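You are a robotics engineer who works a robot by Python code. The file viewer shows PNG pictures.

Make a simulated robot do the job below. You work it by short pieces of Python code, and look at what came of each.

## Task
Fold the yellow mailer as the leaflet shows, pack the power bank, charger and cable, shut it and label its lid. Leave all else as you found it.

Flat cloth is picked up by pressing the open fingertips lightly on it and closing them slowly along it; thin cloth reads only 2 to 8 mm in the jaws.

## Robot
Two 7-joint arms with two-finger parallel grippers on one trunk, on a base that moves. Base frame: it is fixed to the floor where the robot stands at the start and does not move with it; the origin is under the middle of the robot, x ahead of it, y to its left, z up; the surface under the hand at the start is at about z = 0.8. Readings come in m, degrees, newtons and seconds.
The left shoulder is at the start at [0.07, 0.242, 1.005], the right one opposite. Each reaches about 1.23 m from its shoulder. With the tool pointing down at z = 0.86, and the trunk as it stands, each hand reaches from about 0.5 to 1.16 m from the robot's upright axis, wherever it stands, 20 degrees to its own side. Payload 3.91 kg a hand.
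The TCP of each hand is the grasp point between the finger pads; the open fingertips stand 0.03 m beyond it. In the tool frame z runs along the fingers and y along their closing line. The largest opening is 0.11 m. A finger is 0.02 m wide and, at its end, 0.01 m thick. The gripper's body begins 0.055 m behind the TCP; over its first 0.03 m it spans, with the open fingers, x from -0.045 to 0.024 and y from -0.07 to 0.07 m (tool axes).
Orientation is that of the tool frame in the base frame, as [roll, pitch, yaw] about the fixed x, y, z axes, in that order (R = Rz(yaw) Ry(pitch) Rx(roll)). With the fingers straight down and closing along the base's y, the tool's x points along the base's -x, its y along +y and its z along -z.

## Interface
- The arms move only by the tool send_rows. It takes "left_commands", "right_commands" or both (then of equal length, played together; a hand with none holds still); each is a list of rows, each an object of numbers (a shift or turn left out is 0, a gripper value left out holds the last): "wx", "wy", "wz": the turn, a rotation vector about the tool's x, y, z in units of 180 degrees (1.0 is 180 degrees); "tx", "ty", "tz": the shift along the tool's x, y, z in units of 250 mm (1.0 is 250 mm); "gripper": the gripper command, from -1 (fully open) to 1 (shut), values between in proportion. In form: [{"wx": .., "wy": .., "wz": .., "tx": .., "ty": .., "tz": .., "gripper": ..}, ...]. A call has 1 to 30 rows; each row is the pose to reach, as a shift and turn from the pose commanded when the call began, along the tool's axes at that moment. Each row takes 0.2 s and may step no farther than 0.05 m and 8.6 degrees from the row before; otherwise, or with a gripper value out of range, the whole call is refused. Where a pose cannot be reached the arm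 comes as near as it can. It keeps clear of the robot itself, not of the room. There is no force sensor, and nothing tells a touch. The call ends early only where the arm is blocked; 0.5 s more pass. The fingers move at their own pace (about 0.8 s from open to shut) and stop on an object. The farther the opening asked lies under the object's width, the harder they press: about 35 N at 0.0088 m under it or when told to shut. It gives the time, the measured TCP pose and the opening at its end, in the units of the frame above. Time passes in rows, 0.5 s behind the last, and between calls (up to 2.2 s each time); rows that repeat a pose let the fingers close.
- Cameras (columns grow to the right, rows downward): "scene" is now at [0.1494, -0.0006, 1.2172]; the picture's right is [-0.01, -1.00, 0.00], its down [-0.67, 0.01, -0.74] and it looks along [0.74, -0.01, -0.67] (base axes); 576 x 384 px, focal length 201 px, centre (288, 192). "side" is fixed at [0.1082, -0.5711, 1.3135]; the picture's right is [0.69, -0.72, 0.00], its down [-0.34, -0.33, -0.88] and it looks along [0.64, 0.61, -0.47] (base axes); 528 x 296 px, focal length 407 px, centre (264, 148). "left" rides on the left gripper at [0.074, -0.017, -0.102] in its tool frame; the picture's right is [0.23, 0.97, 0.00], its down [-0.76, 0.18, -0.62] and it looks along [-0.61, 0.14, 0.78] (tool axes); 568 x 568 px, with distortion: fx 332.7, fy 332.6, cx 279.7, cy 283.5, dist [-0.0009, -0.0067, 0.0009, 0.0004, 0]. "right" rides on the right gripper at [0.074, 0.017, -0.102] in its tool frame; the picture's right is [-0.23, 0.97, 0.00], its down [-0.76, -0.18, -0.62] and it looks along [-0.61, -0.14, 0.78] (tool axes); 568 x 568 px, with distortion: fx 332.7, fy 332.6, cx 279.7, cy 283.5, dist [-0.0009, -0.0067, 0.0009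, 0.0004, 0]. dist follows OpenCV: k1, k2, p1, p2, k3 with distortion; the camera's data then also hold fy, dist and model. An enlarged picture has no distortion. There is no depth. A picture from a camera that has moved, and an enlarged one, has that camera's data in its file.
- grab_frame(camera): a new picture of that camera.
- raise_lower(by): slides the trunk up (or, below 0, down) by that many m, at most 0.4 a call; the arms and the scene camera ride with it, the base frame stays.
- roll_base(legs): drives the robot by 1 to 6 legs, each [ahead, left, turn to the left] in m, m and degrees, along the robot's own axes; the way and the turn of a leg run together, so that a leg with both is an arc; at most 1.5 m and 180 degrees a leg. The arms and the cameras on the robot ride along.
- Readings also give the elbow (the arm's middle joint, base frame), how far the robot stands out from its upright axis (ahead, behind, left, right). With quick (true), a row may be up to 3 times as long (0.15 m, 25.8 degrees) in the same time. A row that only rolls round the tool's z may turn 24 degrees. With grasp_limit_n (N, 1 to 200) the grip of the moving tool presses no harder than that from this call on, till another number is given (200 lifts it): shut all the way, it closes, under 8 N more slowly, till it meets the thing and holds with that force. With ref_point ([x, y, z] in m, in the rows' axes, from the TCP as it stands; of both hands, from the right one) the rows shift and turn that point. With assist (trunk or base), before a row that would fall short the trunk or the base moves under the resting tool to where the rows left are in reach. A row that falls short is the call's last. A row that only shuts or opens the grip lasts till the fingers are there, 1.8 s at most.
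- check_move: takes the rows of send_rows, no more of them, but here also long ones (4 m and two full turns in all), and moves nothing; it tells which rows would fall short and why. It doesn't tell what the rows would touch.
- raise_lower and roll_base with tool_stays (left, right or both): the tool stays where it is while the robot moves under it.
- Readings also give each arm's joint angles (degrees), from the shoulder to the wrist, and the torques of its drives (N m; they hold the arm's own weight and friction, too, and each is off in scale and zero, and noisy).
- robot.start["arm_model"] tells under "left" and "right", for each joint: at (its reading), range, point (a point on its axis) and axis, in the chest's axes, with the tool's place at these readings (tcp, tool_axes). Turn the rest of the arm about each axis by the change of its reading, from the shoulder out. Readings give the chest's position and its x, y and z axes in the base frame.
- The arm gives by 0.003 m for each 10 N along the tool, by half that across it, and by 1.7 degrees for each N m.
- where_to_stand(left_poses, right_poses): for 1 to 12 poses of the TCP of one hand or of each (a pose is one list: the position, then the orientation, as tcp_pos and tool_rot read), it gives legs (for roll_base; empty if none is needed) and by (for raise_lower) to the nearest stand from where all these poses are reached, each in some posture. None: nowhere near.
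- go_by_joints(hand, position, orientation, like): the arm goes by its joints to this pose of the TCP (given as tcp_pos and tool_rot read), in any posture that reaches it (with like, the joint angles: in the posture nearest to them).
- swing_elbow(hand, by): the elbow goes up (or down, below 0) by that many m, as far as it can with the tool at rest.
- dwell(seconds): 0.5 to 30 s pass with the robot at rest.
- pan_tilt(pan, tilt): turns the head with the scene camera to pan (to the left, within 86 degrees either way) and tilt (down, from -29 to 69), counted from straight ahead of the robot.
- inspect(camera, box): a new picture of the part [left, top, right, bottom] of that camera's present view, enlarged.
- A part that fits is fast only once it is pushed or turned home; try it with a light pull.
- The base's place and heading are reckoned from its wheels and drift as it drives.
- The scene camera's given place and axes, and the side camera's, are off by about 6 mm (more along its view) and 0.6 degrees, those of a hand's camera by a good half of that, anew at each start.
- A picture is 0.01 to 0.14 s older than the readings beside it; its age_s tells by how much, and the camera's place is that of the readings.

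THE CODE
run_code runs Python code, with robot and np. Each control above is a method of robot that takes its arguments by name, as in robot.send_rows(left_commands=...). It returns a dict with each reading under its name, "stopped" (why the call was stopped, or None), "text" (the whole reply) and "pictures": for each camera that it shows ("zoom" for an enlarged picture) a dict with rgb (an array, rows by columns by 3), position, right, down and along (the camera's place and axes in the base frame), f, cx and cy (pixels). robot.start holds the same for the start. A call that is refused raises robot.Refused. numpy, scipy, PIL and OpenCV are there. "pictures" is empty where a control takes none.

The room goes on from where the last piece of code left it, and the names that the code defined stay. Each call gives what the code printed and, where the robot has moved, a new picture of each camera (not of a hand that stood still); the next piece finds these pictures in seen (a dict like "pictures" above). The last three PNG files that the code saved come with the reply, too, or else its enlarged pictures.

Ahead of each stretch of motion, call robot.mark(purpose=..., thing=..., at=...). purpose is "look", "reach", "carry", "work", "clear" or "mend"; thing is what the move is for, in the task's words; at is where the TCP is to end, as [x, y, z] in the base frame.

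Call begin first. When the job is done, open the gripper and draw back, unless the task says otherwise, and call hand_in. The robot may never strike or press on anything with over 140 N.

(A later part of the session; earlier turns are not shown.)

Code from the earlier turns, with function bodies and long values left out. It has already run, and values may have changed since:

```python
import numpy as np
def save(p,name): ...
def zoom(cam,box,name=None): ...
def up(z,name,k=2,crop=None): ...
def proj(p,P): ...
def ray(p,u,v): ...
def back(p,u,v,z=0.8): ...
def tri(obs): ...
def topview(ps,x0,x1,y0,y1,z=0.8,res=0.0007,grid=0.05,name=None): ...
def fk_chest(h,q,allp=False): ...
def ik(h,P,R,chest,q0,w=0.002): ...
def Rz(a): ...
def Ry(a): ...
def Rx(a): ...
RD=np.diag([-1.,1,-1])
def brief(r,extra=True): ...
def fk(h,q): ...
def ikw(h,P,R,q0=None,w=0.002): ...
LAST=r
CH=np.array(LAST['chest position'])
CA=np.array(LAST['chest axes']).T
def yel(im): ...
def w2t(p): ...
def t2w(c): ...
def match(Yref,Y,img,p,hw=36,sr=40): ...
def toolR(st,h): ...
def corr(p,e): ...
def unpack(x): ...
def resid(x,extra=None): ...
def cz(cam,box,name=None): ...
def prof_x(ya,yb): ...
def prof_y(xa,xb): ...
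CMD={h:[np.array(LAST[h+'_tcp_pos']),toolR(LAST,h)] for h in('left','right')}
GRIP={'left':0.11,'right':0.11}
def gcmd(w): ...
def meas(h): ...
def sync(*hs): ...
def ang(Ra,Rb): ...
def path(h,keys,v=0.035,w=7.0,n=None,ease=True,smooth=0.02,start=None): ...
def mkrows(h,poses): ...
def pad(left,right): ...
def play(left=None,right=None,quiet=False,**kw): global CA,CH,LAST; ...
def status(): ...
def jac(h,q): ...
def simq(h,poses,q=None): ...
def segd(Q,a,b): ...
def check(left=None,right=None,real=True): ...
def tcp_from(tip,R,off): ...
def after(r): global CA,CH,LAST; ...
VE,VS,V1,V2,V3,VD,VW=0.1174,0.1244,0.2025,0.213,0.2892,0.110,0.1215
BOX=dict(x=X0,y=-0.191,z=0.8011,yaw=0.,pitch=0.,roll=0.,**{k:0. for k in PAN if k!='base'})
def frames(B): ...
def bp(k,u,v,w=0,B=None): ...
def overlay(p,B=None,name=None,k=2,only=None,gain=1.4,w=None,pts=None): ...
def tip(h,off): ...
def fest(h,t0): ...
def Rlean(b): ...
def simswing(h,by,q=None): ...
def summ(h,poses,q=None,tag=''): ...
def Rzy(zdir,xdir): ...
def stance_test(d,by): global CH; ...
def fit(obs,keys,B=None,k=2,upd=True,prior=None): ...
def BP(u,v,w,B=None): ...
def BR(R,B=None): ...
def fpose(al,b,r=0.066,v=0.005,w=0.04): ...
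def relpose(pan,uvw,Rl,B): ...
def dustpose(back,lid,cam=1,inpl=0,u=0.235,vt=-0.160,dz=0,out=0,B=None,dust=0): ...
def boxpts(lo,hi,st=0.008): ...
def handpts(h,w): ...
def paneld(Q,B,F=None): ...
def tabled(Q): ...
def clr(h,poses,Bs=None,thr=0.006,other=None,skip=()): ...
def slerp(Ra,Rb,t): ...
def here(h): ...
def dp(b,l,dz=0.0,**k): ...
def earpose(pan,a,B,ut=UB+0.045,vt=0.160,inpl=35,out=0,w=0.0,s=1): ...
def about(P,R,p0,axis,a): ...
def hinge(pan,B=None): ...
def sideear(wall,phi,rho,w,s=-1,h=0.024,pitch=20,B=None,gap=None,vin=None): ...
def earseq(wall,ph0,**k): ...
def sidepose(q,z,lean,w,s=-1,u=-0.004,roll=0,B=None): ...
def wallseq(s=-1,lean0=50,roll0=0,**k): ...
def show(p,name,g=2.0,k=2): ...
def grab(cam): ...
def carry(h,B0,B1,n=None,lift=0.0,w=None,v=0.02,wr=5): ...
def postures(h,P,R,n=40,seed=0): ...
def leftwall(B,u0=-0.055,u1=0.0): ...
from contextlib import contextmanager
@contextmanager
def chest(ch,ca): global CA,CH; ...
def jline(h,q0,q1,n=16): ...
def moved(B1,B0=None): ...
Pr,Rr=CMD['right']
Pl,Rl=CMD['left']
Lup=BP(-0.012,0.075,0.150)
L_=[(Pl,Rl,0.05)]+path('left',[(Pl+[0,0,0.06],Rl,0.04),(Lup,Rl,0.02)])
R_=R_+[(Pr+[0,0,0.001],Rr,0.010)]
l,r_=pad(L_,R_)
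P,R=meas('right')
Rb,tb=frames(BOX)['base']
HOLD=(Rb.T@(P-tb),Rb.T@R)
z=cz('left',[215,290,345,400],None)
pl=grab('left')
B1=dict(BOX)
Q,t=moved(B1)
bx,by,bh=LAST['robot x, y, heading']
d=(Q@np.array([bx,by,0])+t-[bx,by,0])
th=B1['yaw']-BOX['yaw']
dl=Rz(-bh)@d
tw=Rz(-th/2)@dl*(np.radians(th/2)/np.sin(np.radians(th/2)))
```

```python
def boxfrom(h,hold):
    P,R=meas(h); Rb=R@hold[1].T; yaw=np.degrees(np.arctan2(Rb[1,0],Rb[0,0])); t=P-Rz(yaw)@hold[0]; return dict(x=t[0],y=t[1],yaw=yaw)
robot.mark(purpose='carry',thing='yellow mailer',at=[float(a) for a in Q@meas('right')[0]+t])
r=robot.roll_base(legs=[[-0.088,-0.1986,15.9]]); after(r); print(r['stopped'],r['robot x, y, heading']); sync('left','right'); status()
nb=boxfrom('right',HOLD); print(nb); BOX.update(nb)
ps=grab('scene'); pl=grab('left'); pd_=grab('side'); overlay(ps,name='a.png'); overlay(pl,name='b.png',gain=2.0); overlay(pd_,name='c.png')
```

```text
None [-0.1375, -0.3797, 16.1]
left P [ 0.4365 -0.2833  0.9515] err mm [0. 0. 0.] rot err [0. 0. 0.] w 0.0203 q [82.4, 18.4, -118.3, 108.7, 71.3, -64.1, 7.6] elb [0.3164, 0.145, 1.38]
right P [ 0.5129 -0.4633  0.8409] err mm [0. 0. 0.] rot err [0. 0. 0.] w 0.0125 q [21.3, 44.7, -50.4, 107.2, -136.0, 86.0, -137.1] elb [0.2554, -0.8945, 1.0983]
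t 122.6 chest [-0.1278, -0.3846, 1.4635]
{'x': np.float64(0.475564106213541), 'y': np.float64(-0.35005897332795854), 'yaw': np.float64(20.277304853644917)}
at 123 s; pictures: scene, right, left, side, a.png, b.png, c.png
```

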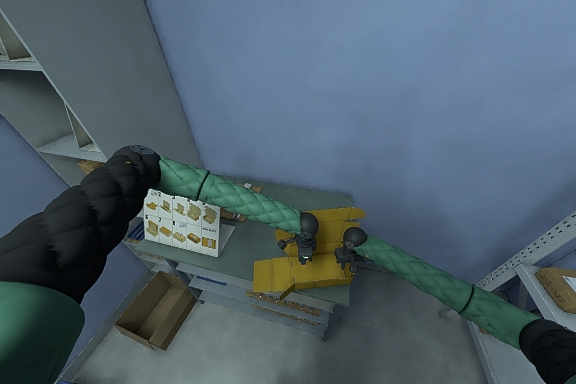

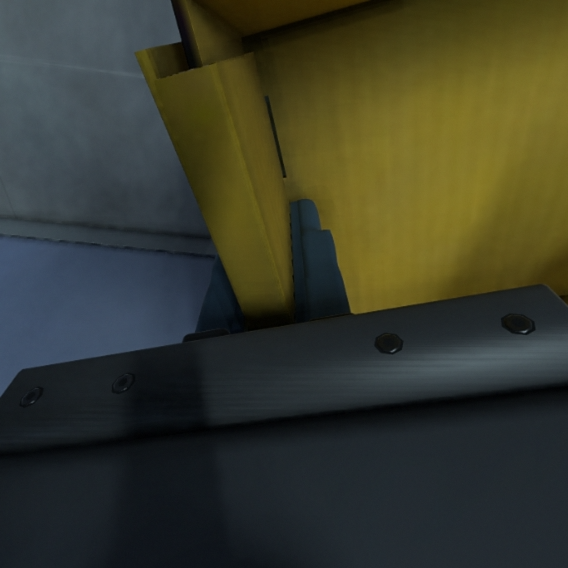

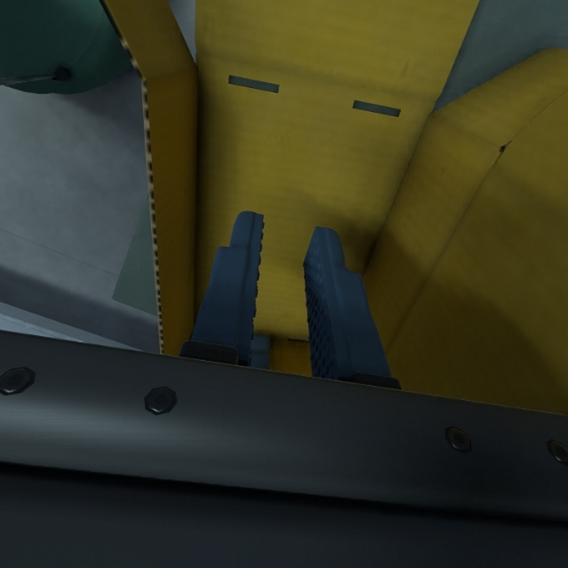

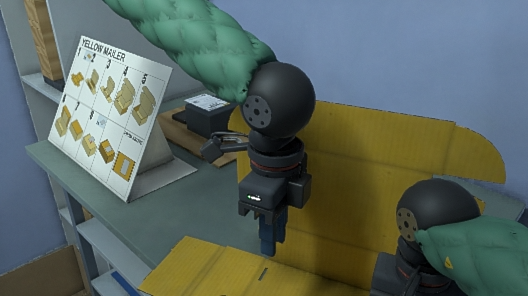

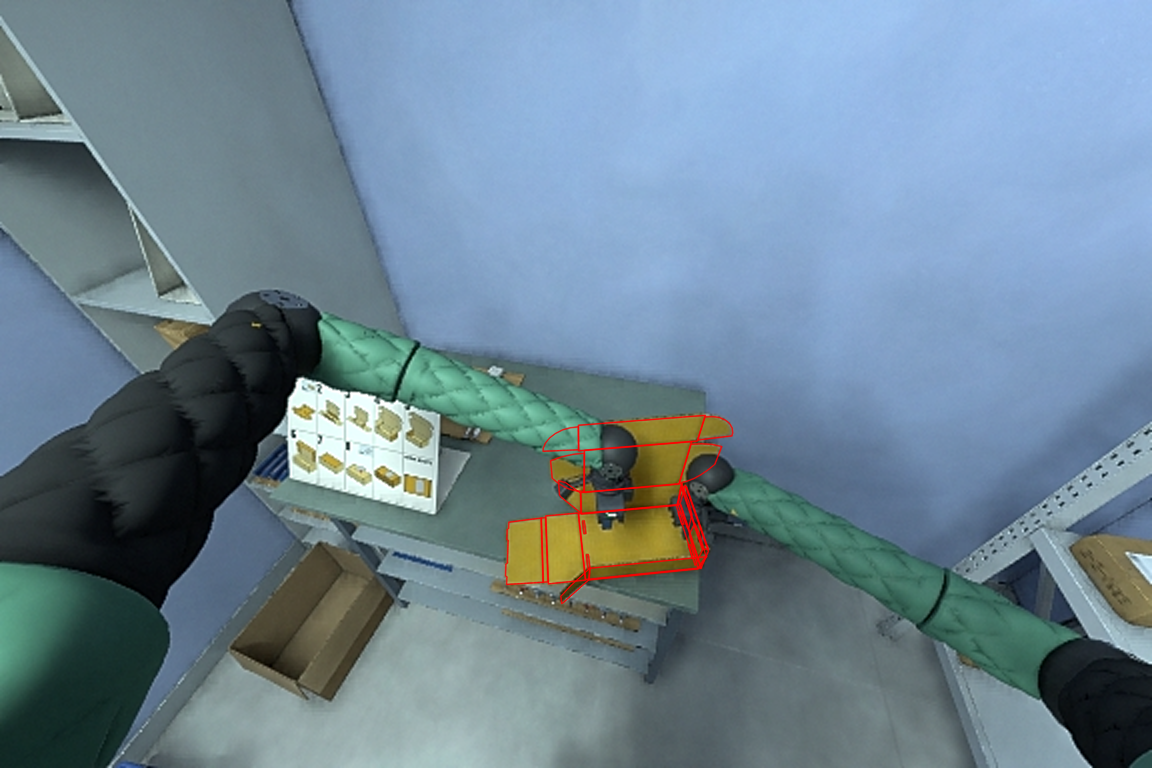

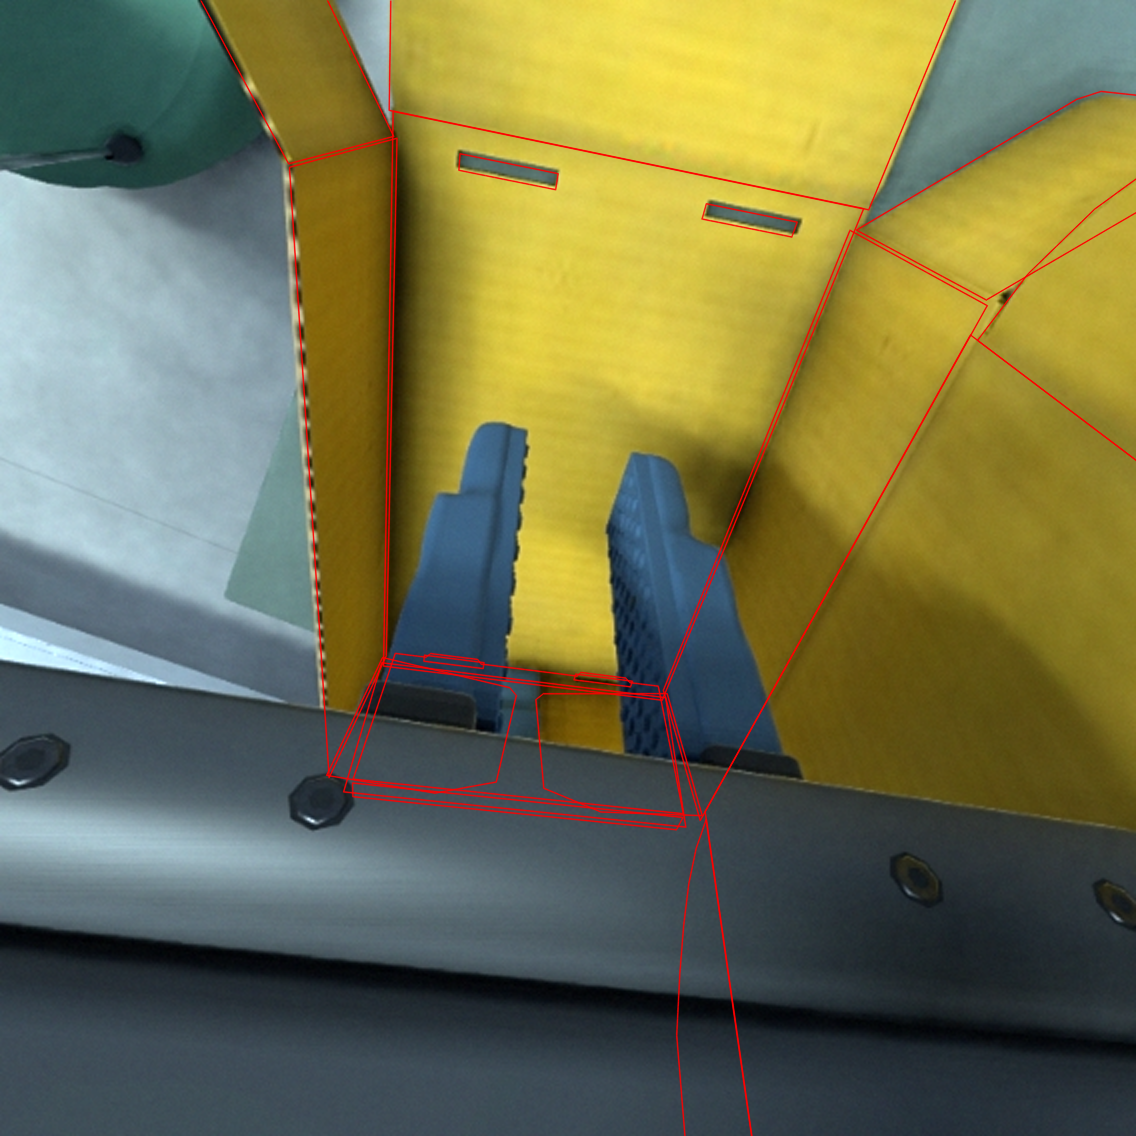

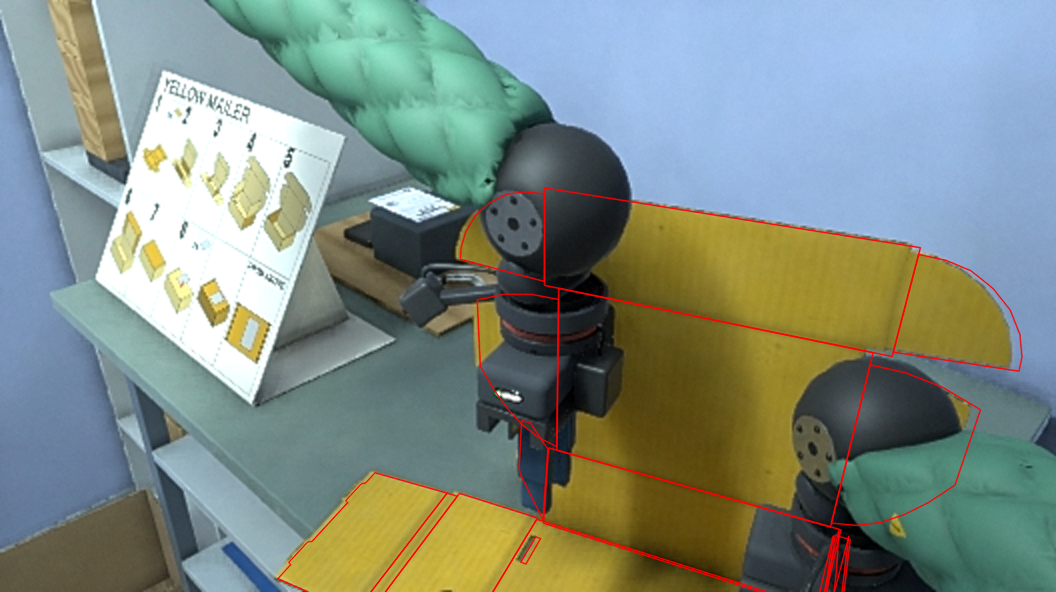

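```python
BOX['front']=85; GRIP['right']=0.010
Rp=BR(RD); Pr=CMD['right'][0]
PRESS=BP(-0.008,-0.048,0.0012+0.03-0.008)
R_=[(Pr,CMD['right'][1],0.026),(Pr+[0,0,0.012],CMD['right'][1],0.03)]
R_+=path('right',[(Pr+[0,0,0.088],Rp,0.032),(BP(-0.008,-0.052,0.132),Rp,0.05,0.025),(BP(-0.008,-0.048,0.06),Rp,0.07)],start=R_[-1],smooth=0.004)
R_+=[(BP(-0.008,-0.048,z),Rp,0.07) for z in (0.042,0.032,0.026)]+[(PRESS,Rp,0.07)]
early=[sideear('back',0,0,w,s=1,gap=n-0.005,vin=VE-v,pitch=p) for n,v,p,w in ((-0.074,0.150,45,0.02),(-0.057,0.152,38,0.03),(-0.040,0.157,30,0.04),(-0.023,0.163,23,0.05))]
a,b,ph=earseq('back',-6,s=1); print(ph)
pre=sideear('back',0,0,0.02,s=1,gap=-0.079,vin=VE-0.185,pitch=50,h=0.06)
mid=sideear('back',0,0,0.02,s=1,gap=0.0,vin=VE-0.235,pitch=62,h=0.09)
mid0=(BP(0.0,0.19,0.145),slerp(CMD['left'][1],mid[1],0.6),0.02)
L_=path('left',[mid0,mid,pre],smooth=0.01)
L2=path('left',[early[0]],start=pre,v=0.02)
q=simswing('left',-0.15); print(q)
q=summ('left',L_,q); q=summ('left',L2+early[1:]+a+b,q); summ('right',R_)
l,r_=pad(L_,R_); clr('left',l,other=r_,thr=0.012); clr('right',R_)
Bs=[dict(BOX,bearL=x) for x in [-49]*len(L2)+[-45,-28,-14]+[p+6 for p in ph]+[150,165,178,178,178,150,120,90,88]]
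print('ear'); clr('left',L2+early[1:]+a+b,Bs,other=[R_[-1]],skip=('f:bearL',),thr=0.008)
```

```text
[np.float64(-6.0), np.float64(11.0), np.float64(28.0), np.float64(45.0), np.float64(62.0), np.float64(79.0), np.float64(96.0), np.float64(113.0)]
[ 63.0506  24.0303 -96.0084 108.6979  60.5668 -82.6852  -1.0098]
 left 30 end [  84.   28. -134.   84.  -19.   23.  -89.] margin [73. 45.  0. 26. 76. 33.  5.] err 0.136 elb [0.27 0.22 1.39] leaf 0.033 maxstep 85.0
 left 25 end [  53.   38. -101.   86.  -10.   29. -118.] margin [ 87.  50.  13.  57. 145.  81.  54.] err 0.0 elb [0.12 0.26 1.19] leaf 0.011 maxstep 9.0
 right 15 end [  22.   38.  -54.  105. -140.   88. -133.] margin [88. 61. 93. 30. 24. 18. 34.] err 0.0 elb [ 0.27 -0.85  1.06] leaf 0.453 maxstep 3.0
left 11 cam:wingL 11
left 12 cam:wingL 9
left 13 cam:wingL 8
left 14 cam:wingL 7
left 15 cam:wingL 6
left 16 cam:wingL 6
left 17 cam:wingL 6
left 18 cam:wingL 9
left 19 cam:wingL 12
right 12 f+:base 1; f+:table 3; f-:base 1; f-:table 3
right 13 f+:base -1; f+:table -3; f-:base -1; f-:table -3; body:brgR 4; body:innR 4
right 14 f+:base -0; f+:table -6; f-:base -0; f-:table -6; body:brgR 3; body:innR 3
ear
left 4 f-:table 7
left 5 f-:table 6
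left 6 f-:table 6
left 7 f-:table 7
left 8 f-:table 7; body:table 7
left 15 cam:dustL 2
left 16 cam:dustL -1
left 17 f-:back 4; cam:dustL 1
left 18 f+:back 5; f-:back 0; cam:dustL 4
left 19 f+:back 5; f-:back 0; cam:dustL 4
left 20 f+:back 5; f-:back 0; cam:dustL 4
left 21 f-:back 6; cam:dustL 1
left 22 cam:dustL 1
at 123 s; pictures: none, as the robot has not moved
```

```python
def earseq2(wall,ph0,s=1,h=0.034,pitch=15,vin=0.027,B=None):
    k=dict(s=s,h=h,pitch=pitch,B=B); ph=list(np.arange(ph0,121,17.))
    a=[sideear(wall,p,0.05 if p<90 else 0.05-(p-90)*0.0002,0.058,**k) for p in ph]
    a+=[sideear(wall,0,0,w,gap=g,vin=vi,**k) for w,g,vi in ((0.04,0.029,vin-0.003),(0.022,0.017,vin),(0.008,0.0065,vin),(0.008,0.0065,vin),(0.008,0.0065,vin))]
    b=[sideear(wall,0,0,w,gap=g,vin=vi,**k) for w,g,vi in ((0.025,0.018,vin-0.002),(0.04,0.028,0.016),(0.05,0.034,-0.003),(0.058,0.036,-0.024))]
    return a,b,ph
early=[sideear('back',0,0,w,s=1,gap=n-0.005,vin=VE-v,pitch=p,h=h) for n,v,p,w,h in ((-0.074,0.150,45,0.02,.028),(-0.057,0.152,38,0.03,.029),(-0.040,0.156,30,0.04,.031),(-0.023,0.160,23,0.05,.033))]
a,b,ph=earseq2('back',-6)
a[0]=sideear('back',-6,0.045,0.058,s=1,h=0.034,pitch=18); a[1]=sideear('back',11,0.046,0.058,s=1,h=0.034,pitch=16)
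pre=sideear('back',0,0,0.02,s=1,gap=-0.079,vin=VE-0.185,pitch=50,h=0.06)
mid=sideear('back',0,0,0.02,s=1,gap=0.0,vin=VE-0.225,pitch=50,h=0.085)
for by in (-0.1,-0.15,-0.2):
  for ln in (25,40):
    mid0=(BP(-0.01,0.19,0.135),BR(Rx(-ln)@RD),0.02)
    L_=path('left',[mid0,mid,pre],smooth=0.01); L2=path('left',[early[0]],start=pre,v=0.02)
    q=simswing('left',by)
    q=summ('left',L_,q,f'{by} {ln}'); q=summ('left',L2+early[1:]+a+b,q,'      ')
```

```text
-0.1 25 left 32 end [ 44.  35. -70.  84.  91. -54. 126.] margin [101.  47.  44.  30.  73.  39.  41.] err 0.0 elb [0.1  0.23 1.15] leaf 0.033 maxstep 6.0
       left 24 end [ 22.  32. -52.  85. 120. -47.  92.] margin [87. 52. 78. 58. 43. 62. 47.] err 0.0 elb [-0.02  0.17  1.04] leaf 0.013 maxstep 9.0
-0.1 40 left 32 end [ 46.  36. -72.  84.  93. -53. 126.] margin [101.  47.  44.  31.  71.  39.  41.] err 0.0 elb [0.11 0.24 1.15] leaf 0.033 maxstep 5.0
       left 24 end [ 22.  33. -53.  85. 121. -46.  91.] margin [88. 52. 75. 58. 41. 63. 47.] err 0.0 elb [-0.02  0.18  1.04] leaf 0.013 maxstep 9.0
-0.15 25 left 32 end [ 37.  32. -58.  84.  84. -61. 126.] margin [100.  48.  52.  30.  80.  33.  41.] err 0.0 elb [0.08 0.2  1.1 ] leaf 0.033 maxstep 6.0
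       left 24 end [ 17.  28. -43.  85. 111. -52.  95.] margin [83. 48. 89. 58. 51. 55. 47.] err 0.0 elb [-0.04  0.14  1.01] leaf 0.013 maxstep 8.0
-0.15 40 left 32 end [ 39.  33. -61.  84.  86. -59. 126.] margin [101.  48.  52.  31.  78.  33.  41.] err 0.0 elb [0.09 0.21 1.11] leaf 0.033 maxstep 5.0
       left 24 end [ 18.  29. -45.  85. 113. -51.  95.] margin [84. 49. 86. 58. 49. 56. 47.] err 0.0 elb [-0.04  0.15  1.01] leaf 0.013 maxstep 8.0
-0.2 25 left 32 end [ 30.  27. -45.  84.  76. -70. 124.] margin [91. 48. 60. 30. 88. 27. 43.] err 0.0 elb [0.06 0.16 1.05] leaf 0.033 maxstep 5.0
       left 24 end [ 12.  22. -31.  85. 101. -61.  98.] margin [ 77.  42. 102.  58.  61.  46.  49.] err 0.0 elb [-0.06  0.08  0.97] leaf 0.013 maxstep 7.0
-0.2 40 left 32 end [ 32.  29. -48.  84.  78. -68. 125.] margin [92. 48. 60. 31. 86. 27. 43.] err 0.0 elb [0.06 0.17 1.06] leaf 0.033 maxstep 6.0
       left 24 end [ 13.  24. -34.  85. 104. -58.  98.] margin [78. 43. 99. 58. 59. 48. 48.] err 0.0 elb [-0.06  0.1   0.98] leaf 0.013 maxstep 7.0
at 123 s; pictures: none, as the robot has not moved
```

```python
a2,b2,ph2=earseq2('front',-6)
early2=[sideear('front',0,0,w,s=1,gap=n-0.005,vin=VE-v,pitch=15,h=0.034) for n,v,w in ((-0.062,0.185,0.03),(-0.058,0.160,0.03),(-0.042,0.158,0.04),(-0.023,0.162,0.05))]
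out1=sideear('back',0,0,0.04,s=1,gap=0.06,vin=VE-0.195,pitch=15,h=0.036)
out2=sideear('front',0,0,0.03,s=1,gap=-0.045,vin=VE-0.205,pitch=15,h=0.036)
mid0=(BP(-0.01,0.19,0.135),BR(Rx(-35)@RD),0.02)
L_=path('left',[mid0,mid,pre],smooth=0.01); L2=path('left',[early[0]],start=pre,v=0.02)
sq,st=leftwall(BOX)
for by in (0,-0.08,-0.15):
    q=simswing('left',by) if by else None
    q=summ('left',L_,q,f'{by}'); q=summ('left',L2+early[1:]+a+b,q,'   back ')
    T=path('left',[out1,out2,early2[0]],start=b[-1],smooth=0.008); q=summ('left',T+early2[1:]+a2+b2,q,'   front')
    q=summ('left',path('left',[sq[0]],start=b2[-1]),q,tag='   to wall'); q=summ('left',sq,q,tag='   wall')
l,r_=pad(L_,R_); clr('left',l,other=r_,thr=0.012)
Bs=[dict(BOX,bearL=x) for x in [-49]*len(L2)+[-45,-28,-14]+[p+6 for p in ph]+[150,165,178,178,178,150,120,90,88]]
print('ear'); clr('left',L2+early[1:]+a+b,Bs,other=[R_[-1]],skip=('f:bearL',),thr=0.008)
print('T'); clr('left',T+early2[1:2],dict(BOX,bearL=88),other=[R_[-1]],thr=0.008)
```

```text
0 left 32 end [ 57.  37. -90.  84. 105. -43. 124.] margin [88. 42. 29. 30. 59. 52. 42.] err 0.0 elb [0.15 0.26 1.22] leaf 0.033 maxstep 6.0
   back  left 24 end [ 30.  36. -65.  85. 134. -40.  85.] margin [95. 55. 57. 58. 29. 71. 49.] err 0.0 elb [0.01 0.21 1.08] leaf 0.013 maxstep 10.0
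   front left 30 end [ 18.  43. -65. 102. 128. -27.  75.] margin [75. 61. 78. 36. 30. 75. 88.] err 0.0 elb [-0.09  0.24  1.07] leaf 0.046 maxstep 3.0
   to wall left 15 end [ 21.  51. -67. 101.  94. -33.  19.] margin [85. 66. 80. 42. 37. 79. 99.] err 0.0 elb [-0.11  0.29  1.13] leaf 0.113 maxstep 4.0
   wall left 27 end [ 45.  26. -83. 100.  48. -83.  78.] margin [87. 48. 64. 28. 70. 30. 93.] err 0.0 elb [0.15 0.16 1.11] leaf 0.113 maxstep 8.0
-0.08 left 32 end [ 48.  36. -75.  84.  95. -51. 126.] margin [98. 46. 41. 30. 69. 42. 41.] err 0.0 elb [0.11 0.24 1.17] leaf 0.033 maxstep 6.0
   back  left 24 end [ 24.  34. -55.  85. 124. -45.  90.] margin [90. 53. 72. 58. 39. 65. 47.] err 0.0 elb [-0.01  0.19  1.05] leaf 0.013 maxstep 9.0
   front left 30 end [ 12.  40. -56. 102. 117. -33.  82.] margin [68. 58. 87. 36. 39. 70. 82.] err 0.0 elb [-0.12  0.21  1.05] leaf 0.046 maxstep 3.0
   to wall left 15 end [ 14.  48. -57. 101.  90. -39.  19.] margin [78. 63. 90. 42. 47. 74. 93.] err 0.0 elb [-0.14  0.26  1.1 ] leaf 0.113 maxstep 5.0
   wall left 27 end [ 38.  25. -75. 100.  43. -88.  74.] margin [80. 47. 72. 28. 74. 26. 97.] err 0.0 elb [0.12 0.15 1.08] leaf 0.113 maxstep 8.0
-0.15 left 32 end [ 38.  33. -60.  84.  85. -60. 126.] margin [101.  48.  52.  30.  79.  33.  41.] err 0.0 elb [0.08 0.21 1.11] leaf 0.033 maxstep 5.0
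   back  left 24 end [ 18.  29. -44.  85. 113. -51.  95.] margin [83. 49. 87. 58. 50. 56. 47.] err 0.0 elb [-0.04  0.15  1.01] leaf 0.013 maxstep 8.0
   front left 30 end [  4.  35. -44. 102. 106. -41.  87.] margin [ 60.  53. 100.  36.  50.  63.  77.] err 0.0 elb [-0.16  0.16  1.01] leaf 0.046 maxstep 3.0
   to wall left 15 end [  6.  44. -45. 101.  85. -46.  19.] margin [ 70.  58. 102.  42.  58.  66.  87.] err 0.0 elb [-0.17  0.23  1.06] leaf 0.113 maxstep 5.0
   wall left 27 end [ 32.  23. -68. 100.  39. -92.  69.] margin [ 72.  45.  79.  28.  79.  22. 102.] err 0.0 elb [0.09 0.12 1.04] leaf 0.113 maxstep 7.0
left 4 body:wingL 11
left 5 body:wingL 10
left 6 body:wingL 11
left 24 cam:wingL 9
ear
left 15 cam:dustL 6
left 16 f-:back 4; cam:dustL 5
left 17 f+:back 5; f-:back 0
left 18 f+:back 5; f-:back 0
left 19 f+:back 5; f-:back 0
left 20 f-:back 6; cam:dustL 7
T
at 123 s; pictures: none, as the robot has not moved
```

```python
mid=sideear('back',0,0,0.02,s=1,gap=0.005,vin=VE-0.233,pitch=50,h=0.085)
mid0=(BP(-0.022,0.19,0.135),BR(Rx(-35)@RD),0.02)
L_=path('left',[mid0,mid,pre],smooth=0.01,w=7.6); print(len(L_))
l,r_=pad(L_,R_); clr('left',l,other=r_,thr=0.012); summ('left',L_)
robot.mark(purpose='reach',thing='left back ear of the yellow mailer',at=[float(x) for x in pre[0]])
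play(L_,R_)
pl=grab('left'); pr=grab('right'); pd_=grab('side'); overlay(pl,name='a.png',gain=2.0); overlay(pr,name='b.png',gain=2.0); overlay(pd_,name='c.png')
```

```text
30
 left 30 end [ 57.  37. -90.  84. 104. -43. 124.] margin [89. 42. 29. 29. 60. 52. 42.] err 0.0 elb [0.15 0.26 1.22] leaf 0.032 maxstep 7.0
left P [ 0.5699 -0.0978  0.8741] err mm [ 1.9  0.3 -0.2] rot err [-0.1  0.2 -0.1] w 0.0203 q [57.0, 37.2, -89.3, 84.1, 103.5, -43.2, 124.8] elb [0.1469, 0.2608, 1.2194]
right P [ 0.4841 -0.395   0.8324] err mm [-0.6  2.9  8.1] rot err [ 0.   0.2 -0.1] w 0.0694 q [22.4, 38.8, -53.4, 106.4, -139.4, 88.5, -133.0] elb [0.2633, -0.8458, 1.0683]
t 129.5 chest [-0.1311, -0.3812, 1.4659]
at 130 s; pictures: scene, right, left, side, a.png, b.png, c.png
```

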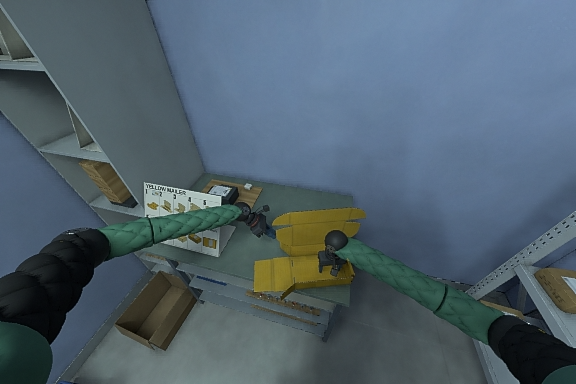

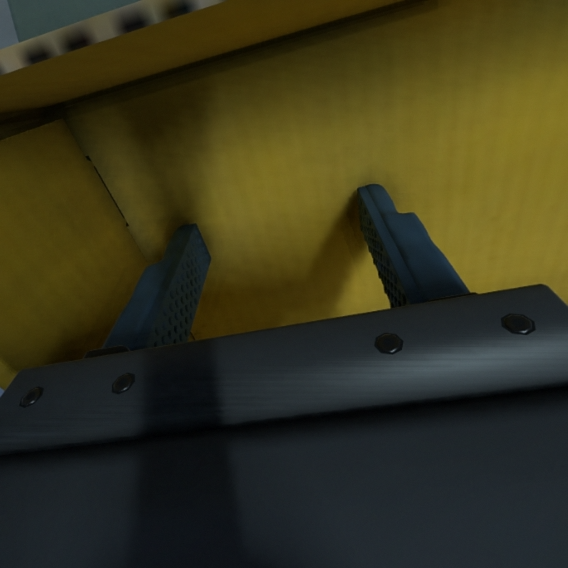

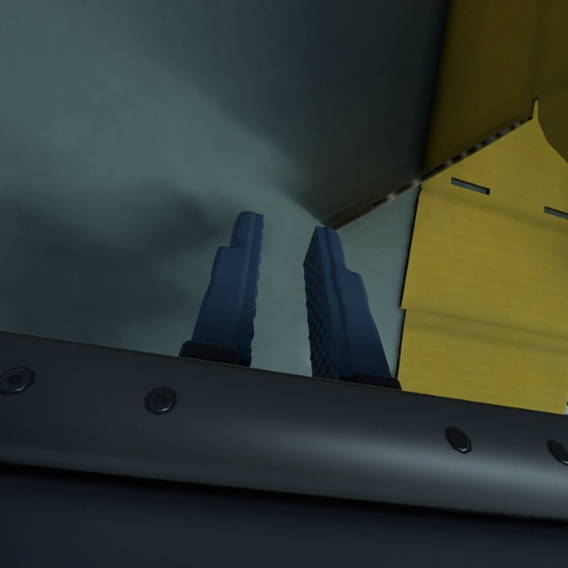

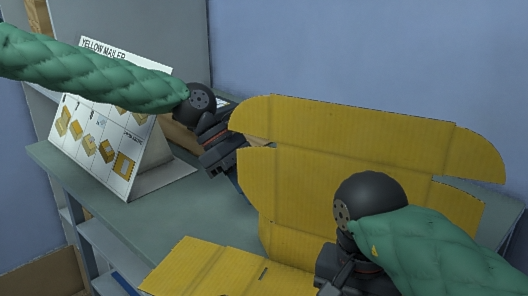

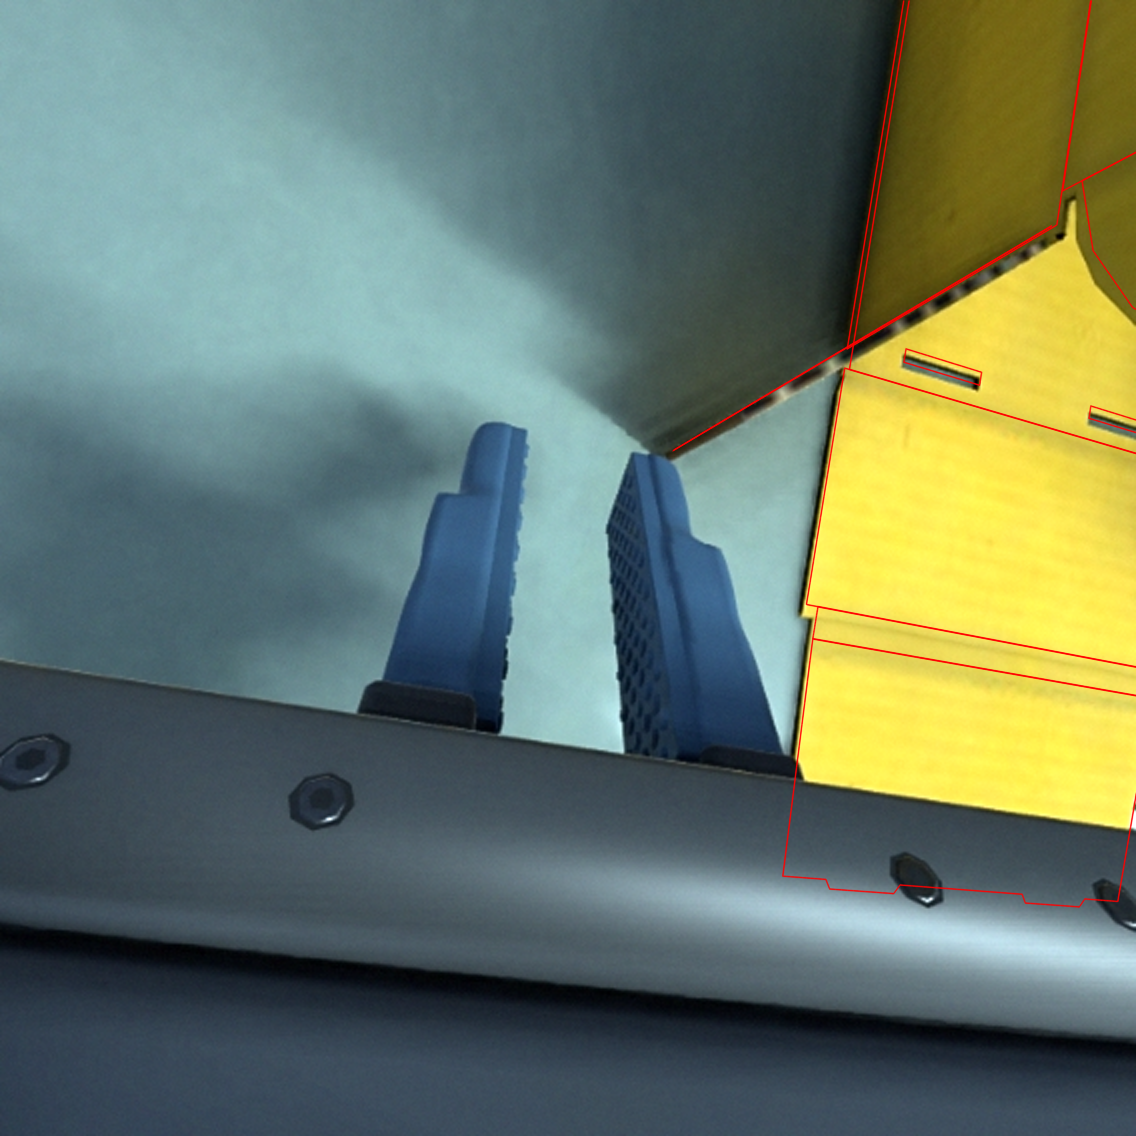

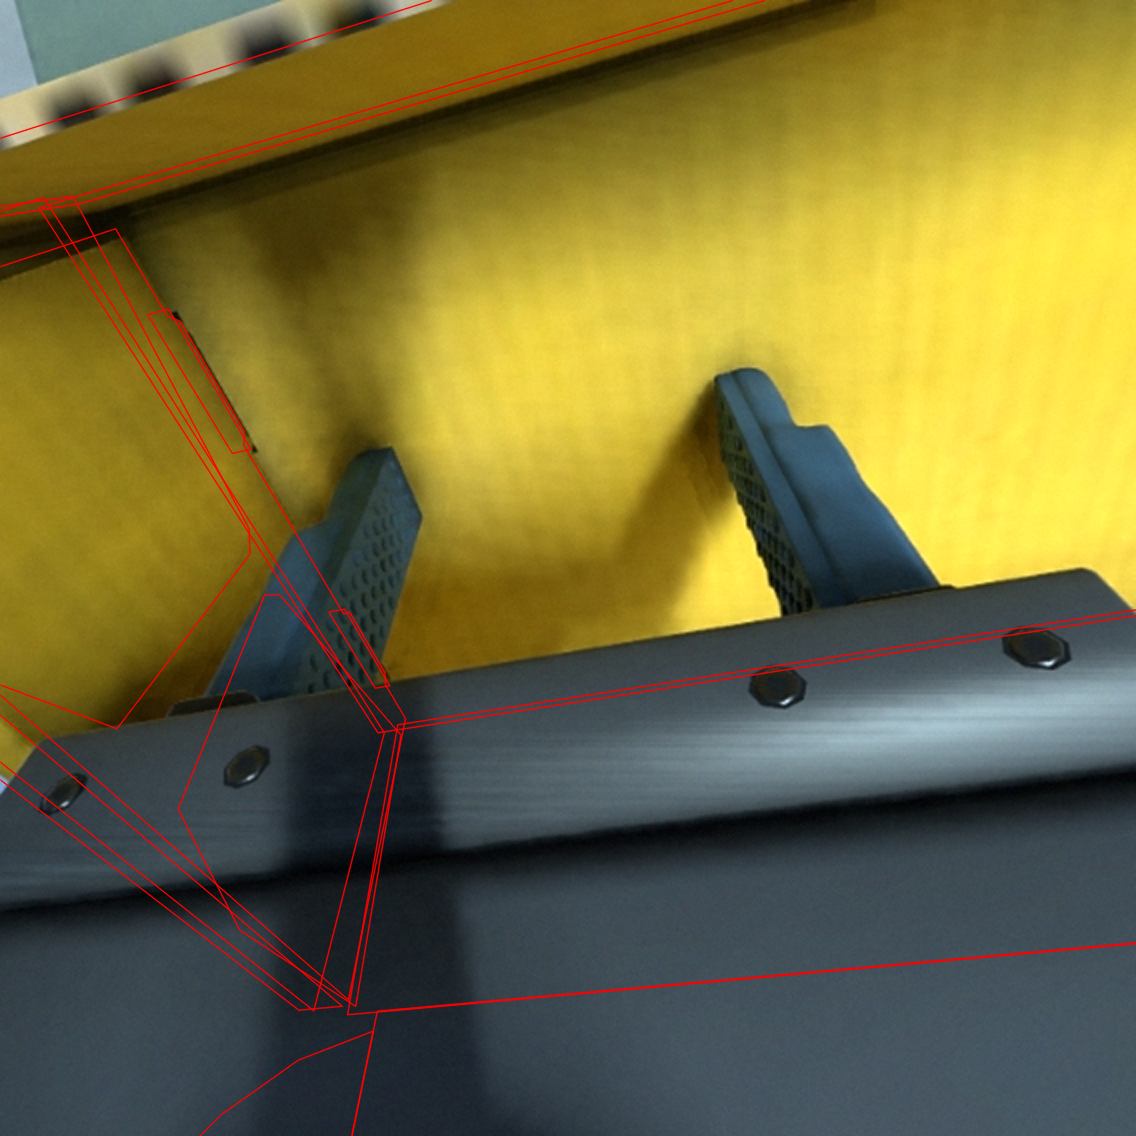

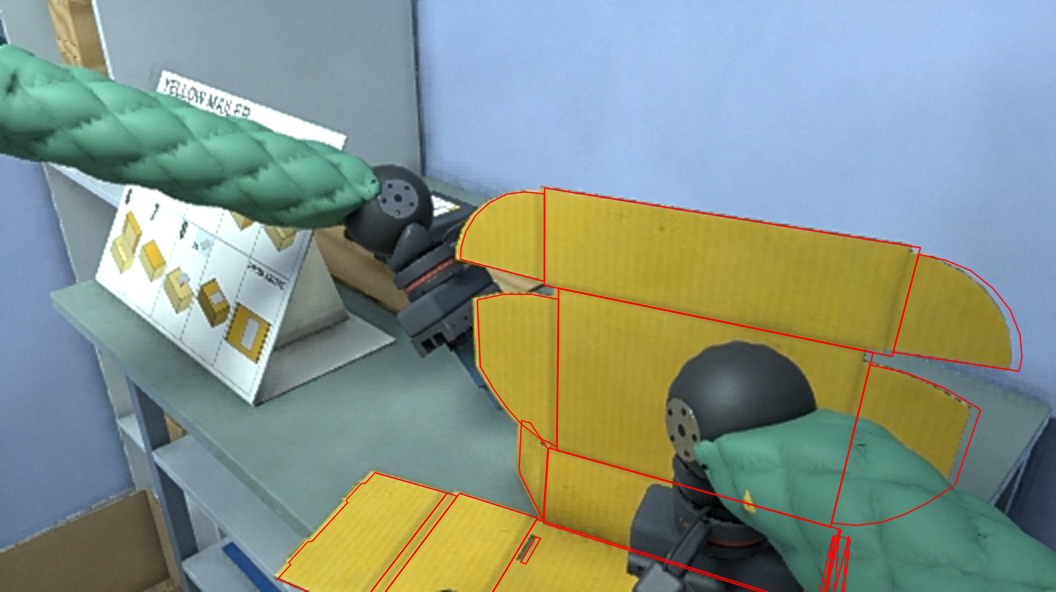

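```python
t_=BP(0.001,0.002,0); BOX['x'],BOX['y']=t_[:2]
early=[sideear('back',0,0,w,s=1,gap=n-0.005,vin=VE-v,pitch=p,h=h) for n,v,p,w,h in ((-0.079,0.172,48,0.02,.048),(-0.079,0.158,46,0.02,.035),(-0.074,0.150,44,0.02,.029),(-0.057,0.152,38,0.03,.029),(-0.040,0.156,30,0.04,.031),(-0.023,0.160,23,0.05,.033))]
a,b,ph=earseq2('back',-6)
a[0]=sideear('back',-6,0.045,0.058,s=1,h=0.034,pitch=18); a[1]=sideear('back',11,0.046,0.058,s=1,h=0.034,pitch=16)
robot.mark(purpose='work',thing='left back ear of the yellow mailer',at=[float(x) for x in a[-1][0]])
play(early+a)
pl=grab('left'); overlay(pl,dict(BOX,bearL=178),name='a.png',gain=2.0)
```

```text
left P [ 0.5083 -0.208   0.844 ] err mm [0.  0.6 1.1] rot err [-0.2  0.1 -0.1] w 0.0074 q [30.8, 32.6, -66.1, 84.3, 130.1, -37.8, 88.2] elb [0.0305, 0.1931, 1.0633]
right P [ 0.4841 -0.395   0.8324] err mm [-0.6  2.9  8.1] rot err [ 0.1  0.1 -0.1] w 0.0694 q [22.5, 38.8, -53.4, 106.4, -139.4, 88.6, -133.0] elb [0.2656, -0.8464, 1.0657]
t 133.4 chest [-0.1322, -0.381, 1.4631]
at 133 s; pictures: scene, left, side, a.png
```

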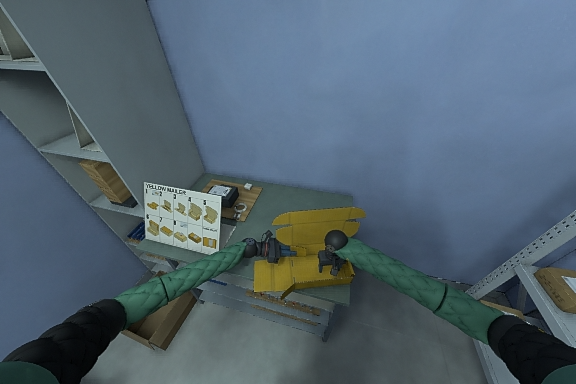

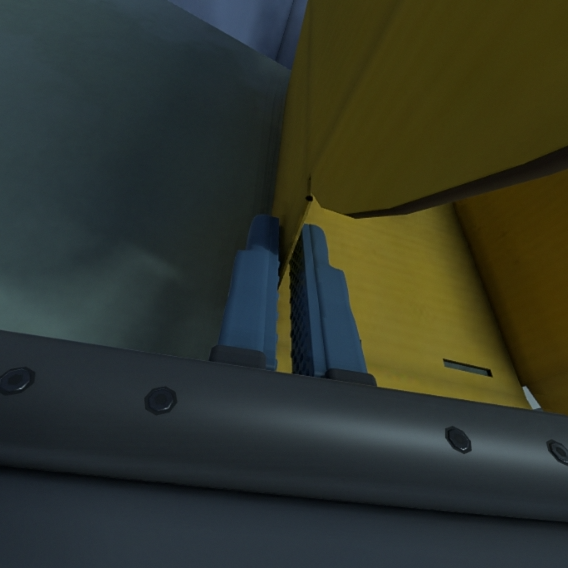

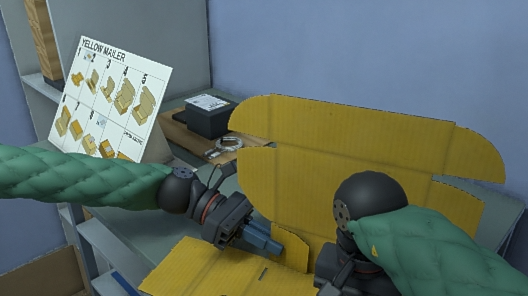

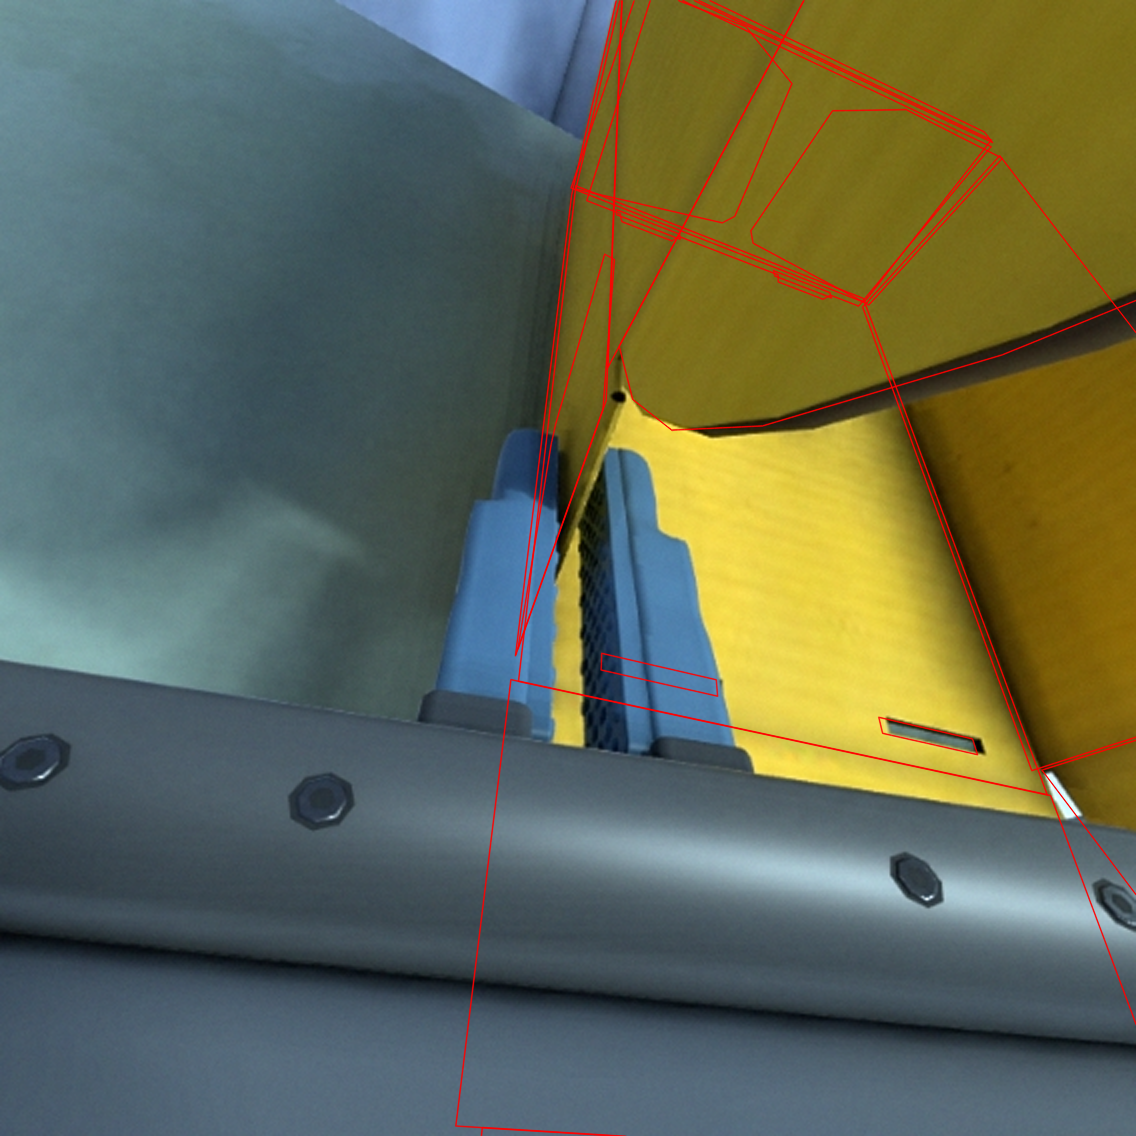

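```python
k=dict(s=1,h=0.034,pitch=15)
sq_=[sideear('back',0,0,0.0045,gap=0.0042,vin=0.027,**k)]*2
a2,b2,ph2=earseq2('front',-6)
early2=[sideear('front',0,0,w,s=1,gap=n-0.005,vin=VE-v,pitch=15,h=0.034) for n,v,w in ((-0.064,0.192,0.03),(-0.064,0.175,0.03),(-0.058,0.160,0.03),(-0.042,0.158,0.04),(-0.023,0.162,0.05))]
out1=sideear('back',0,0,0.04,s=1,gap=0.06,vin=VE-0.195,pitch=15,h=0.036)
out2=sideear('front',0,0,0.03,s=1,gap=-0.045,vin=VE-0.205,pitch=15,h=0.036)
T=path('left',[out1,out2,early2[0]],start=b[-1],smooth=0.008)
clr('left',T,dict(BOX,bearL=88),thr=0.01)
robot.mark(purpose='reach',thing='left front ear of the yellow mailer',at=[float(x) for x in T[-1][0]])
play(sq_+b+T)
BOX['bearL']=88
pl=grab('left'); overlay(pl,name='a.png',gain=2.0); pd_=grab('side'); overlay(pd_,name='c.png')
```

```text
left P [ 0.2456 -0.1967  0.8363] err mm [0.3 0.7 0.9] rot err [-0.2  0.1  0.4] w 0.0302 q [7.7, 49.0, -61.1, 109.0, 128.2, -26.4, 68.9] elb [-0.1832, 0.2576, 1.0891]
right P [ 0.4843 -0.395   0.8324] err mm [-0.4  2.9  8.1] rot err [ 0.1  0.1 -0.1] w 0.07 q [22.6, 38.7, -53.3, 106.1, -139.3, 88.5, -133.2] elb [0.2652, -0.8446, 1.0639]
t 137.0 chest [-0.136, -0.3809, 1.4623]
at 137 s; pictures: scene, left, side, a.png, c.png
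```

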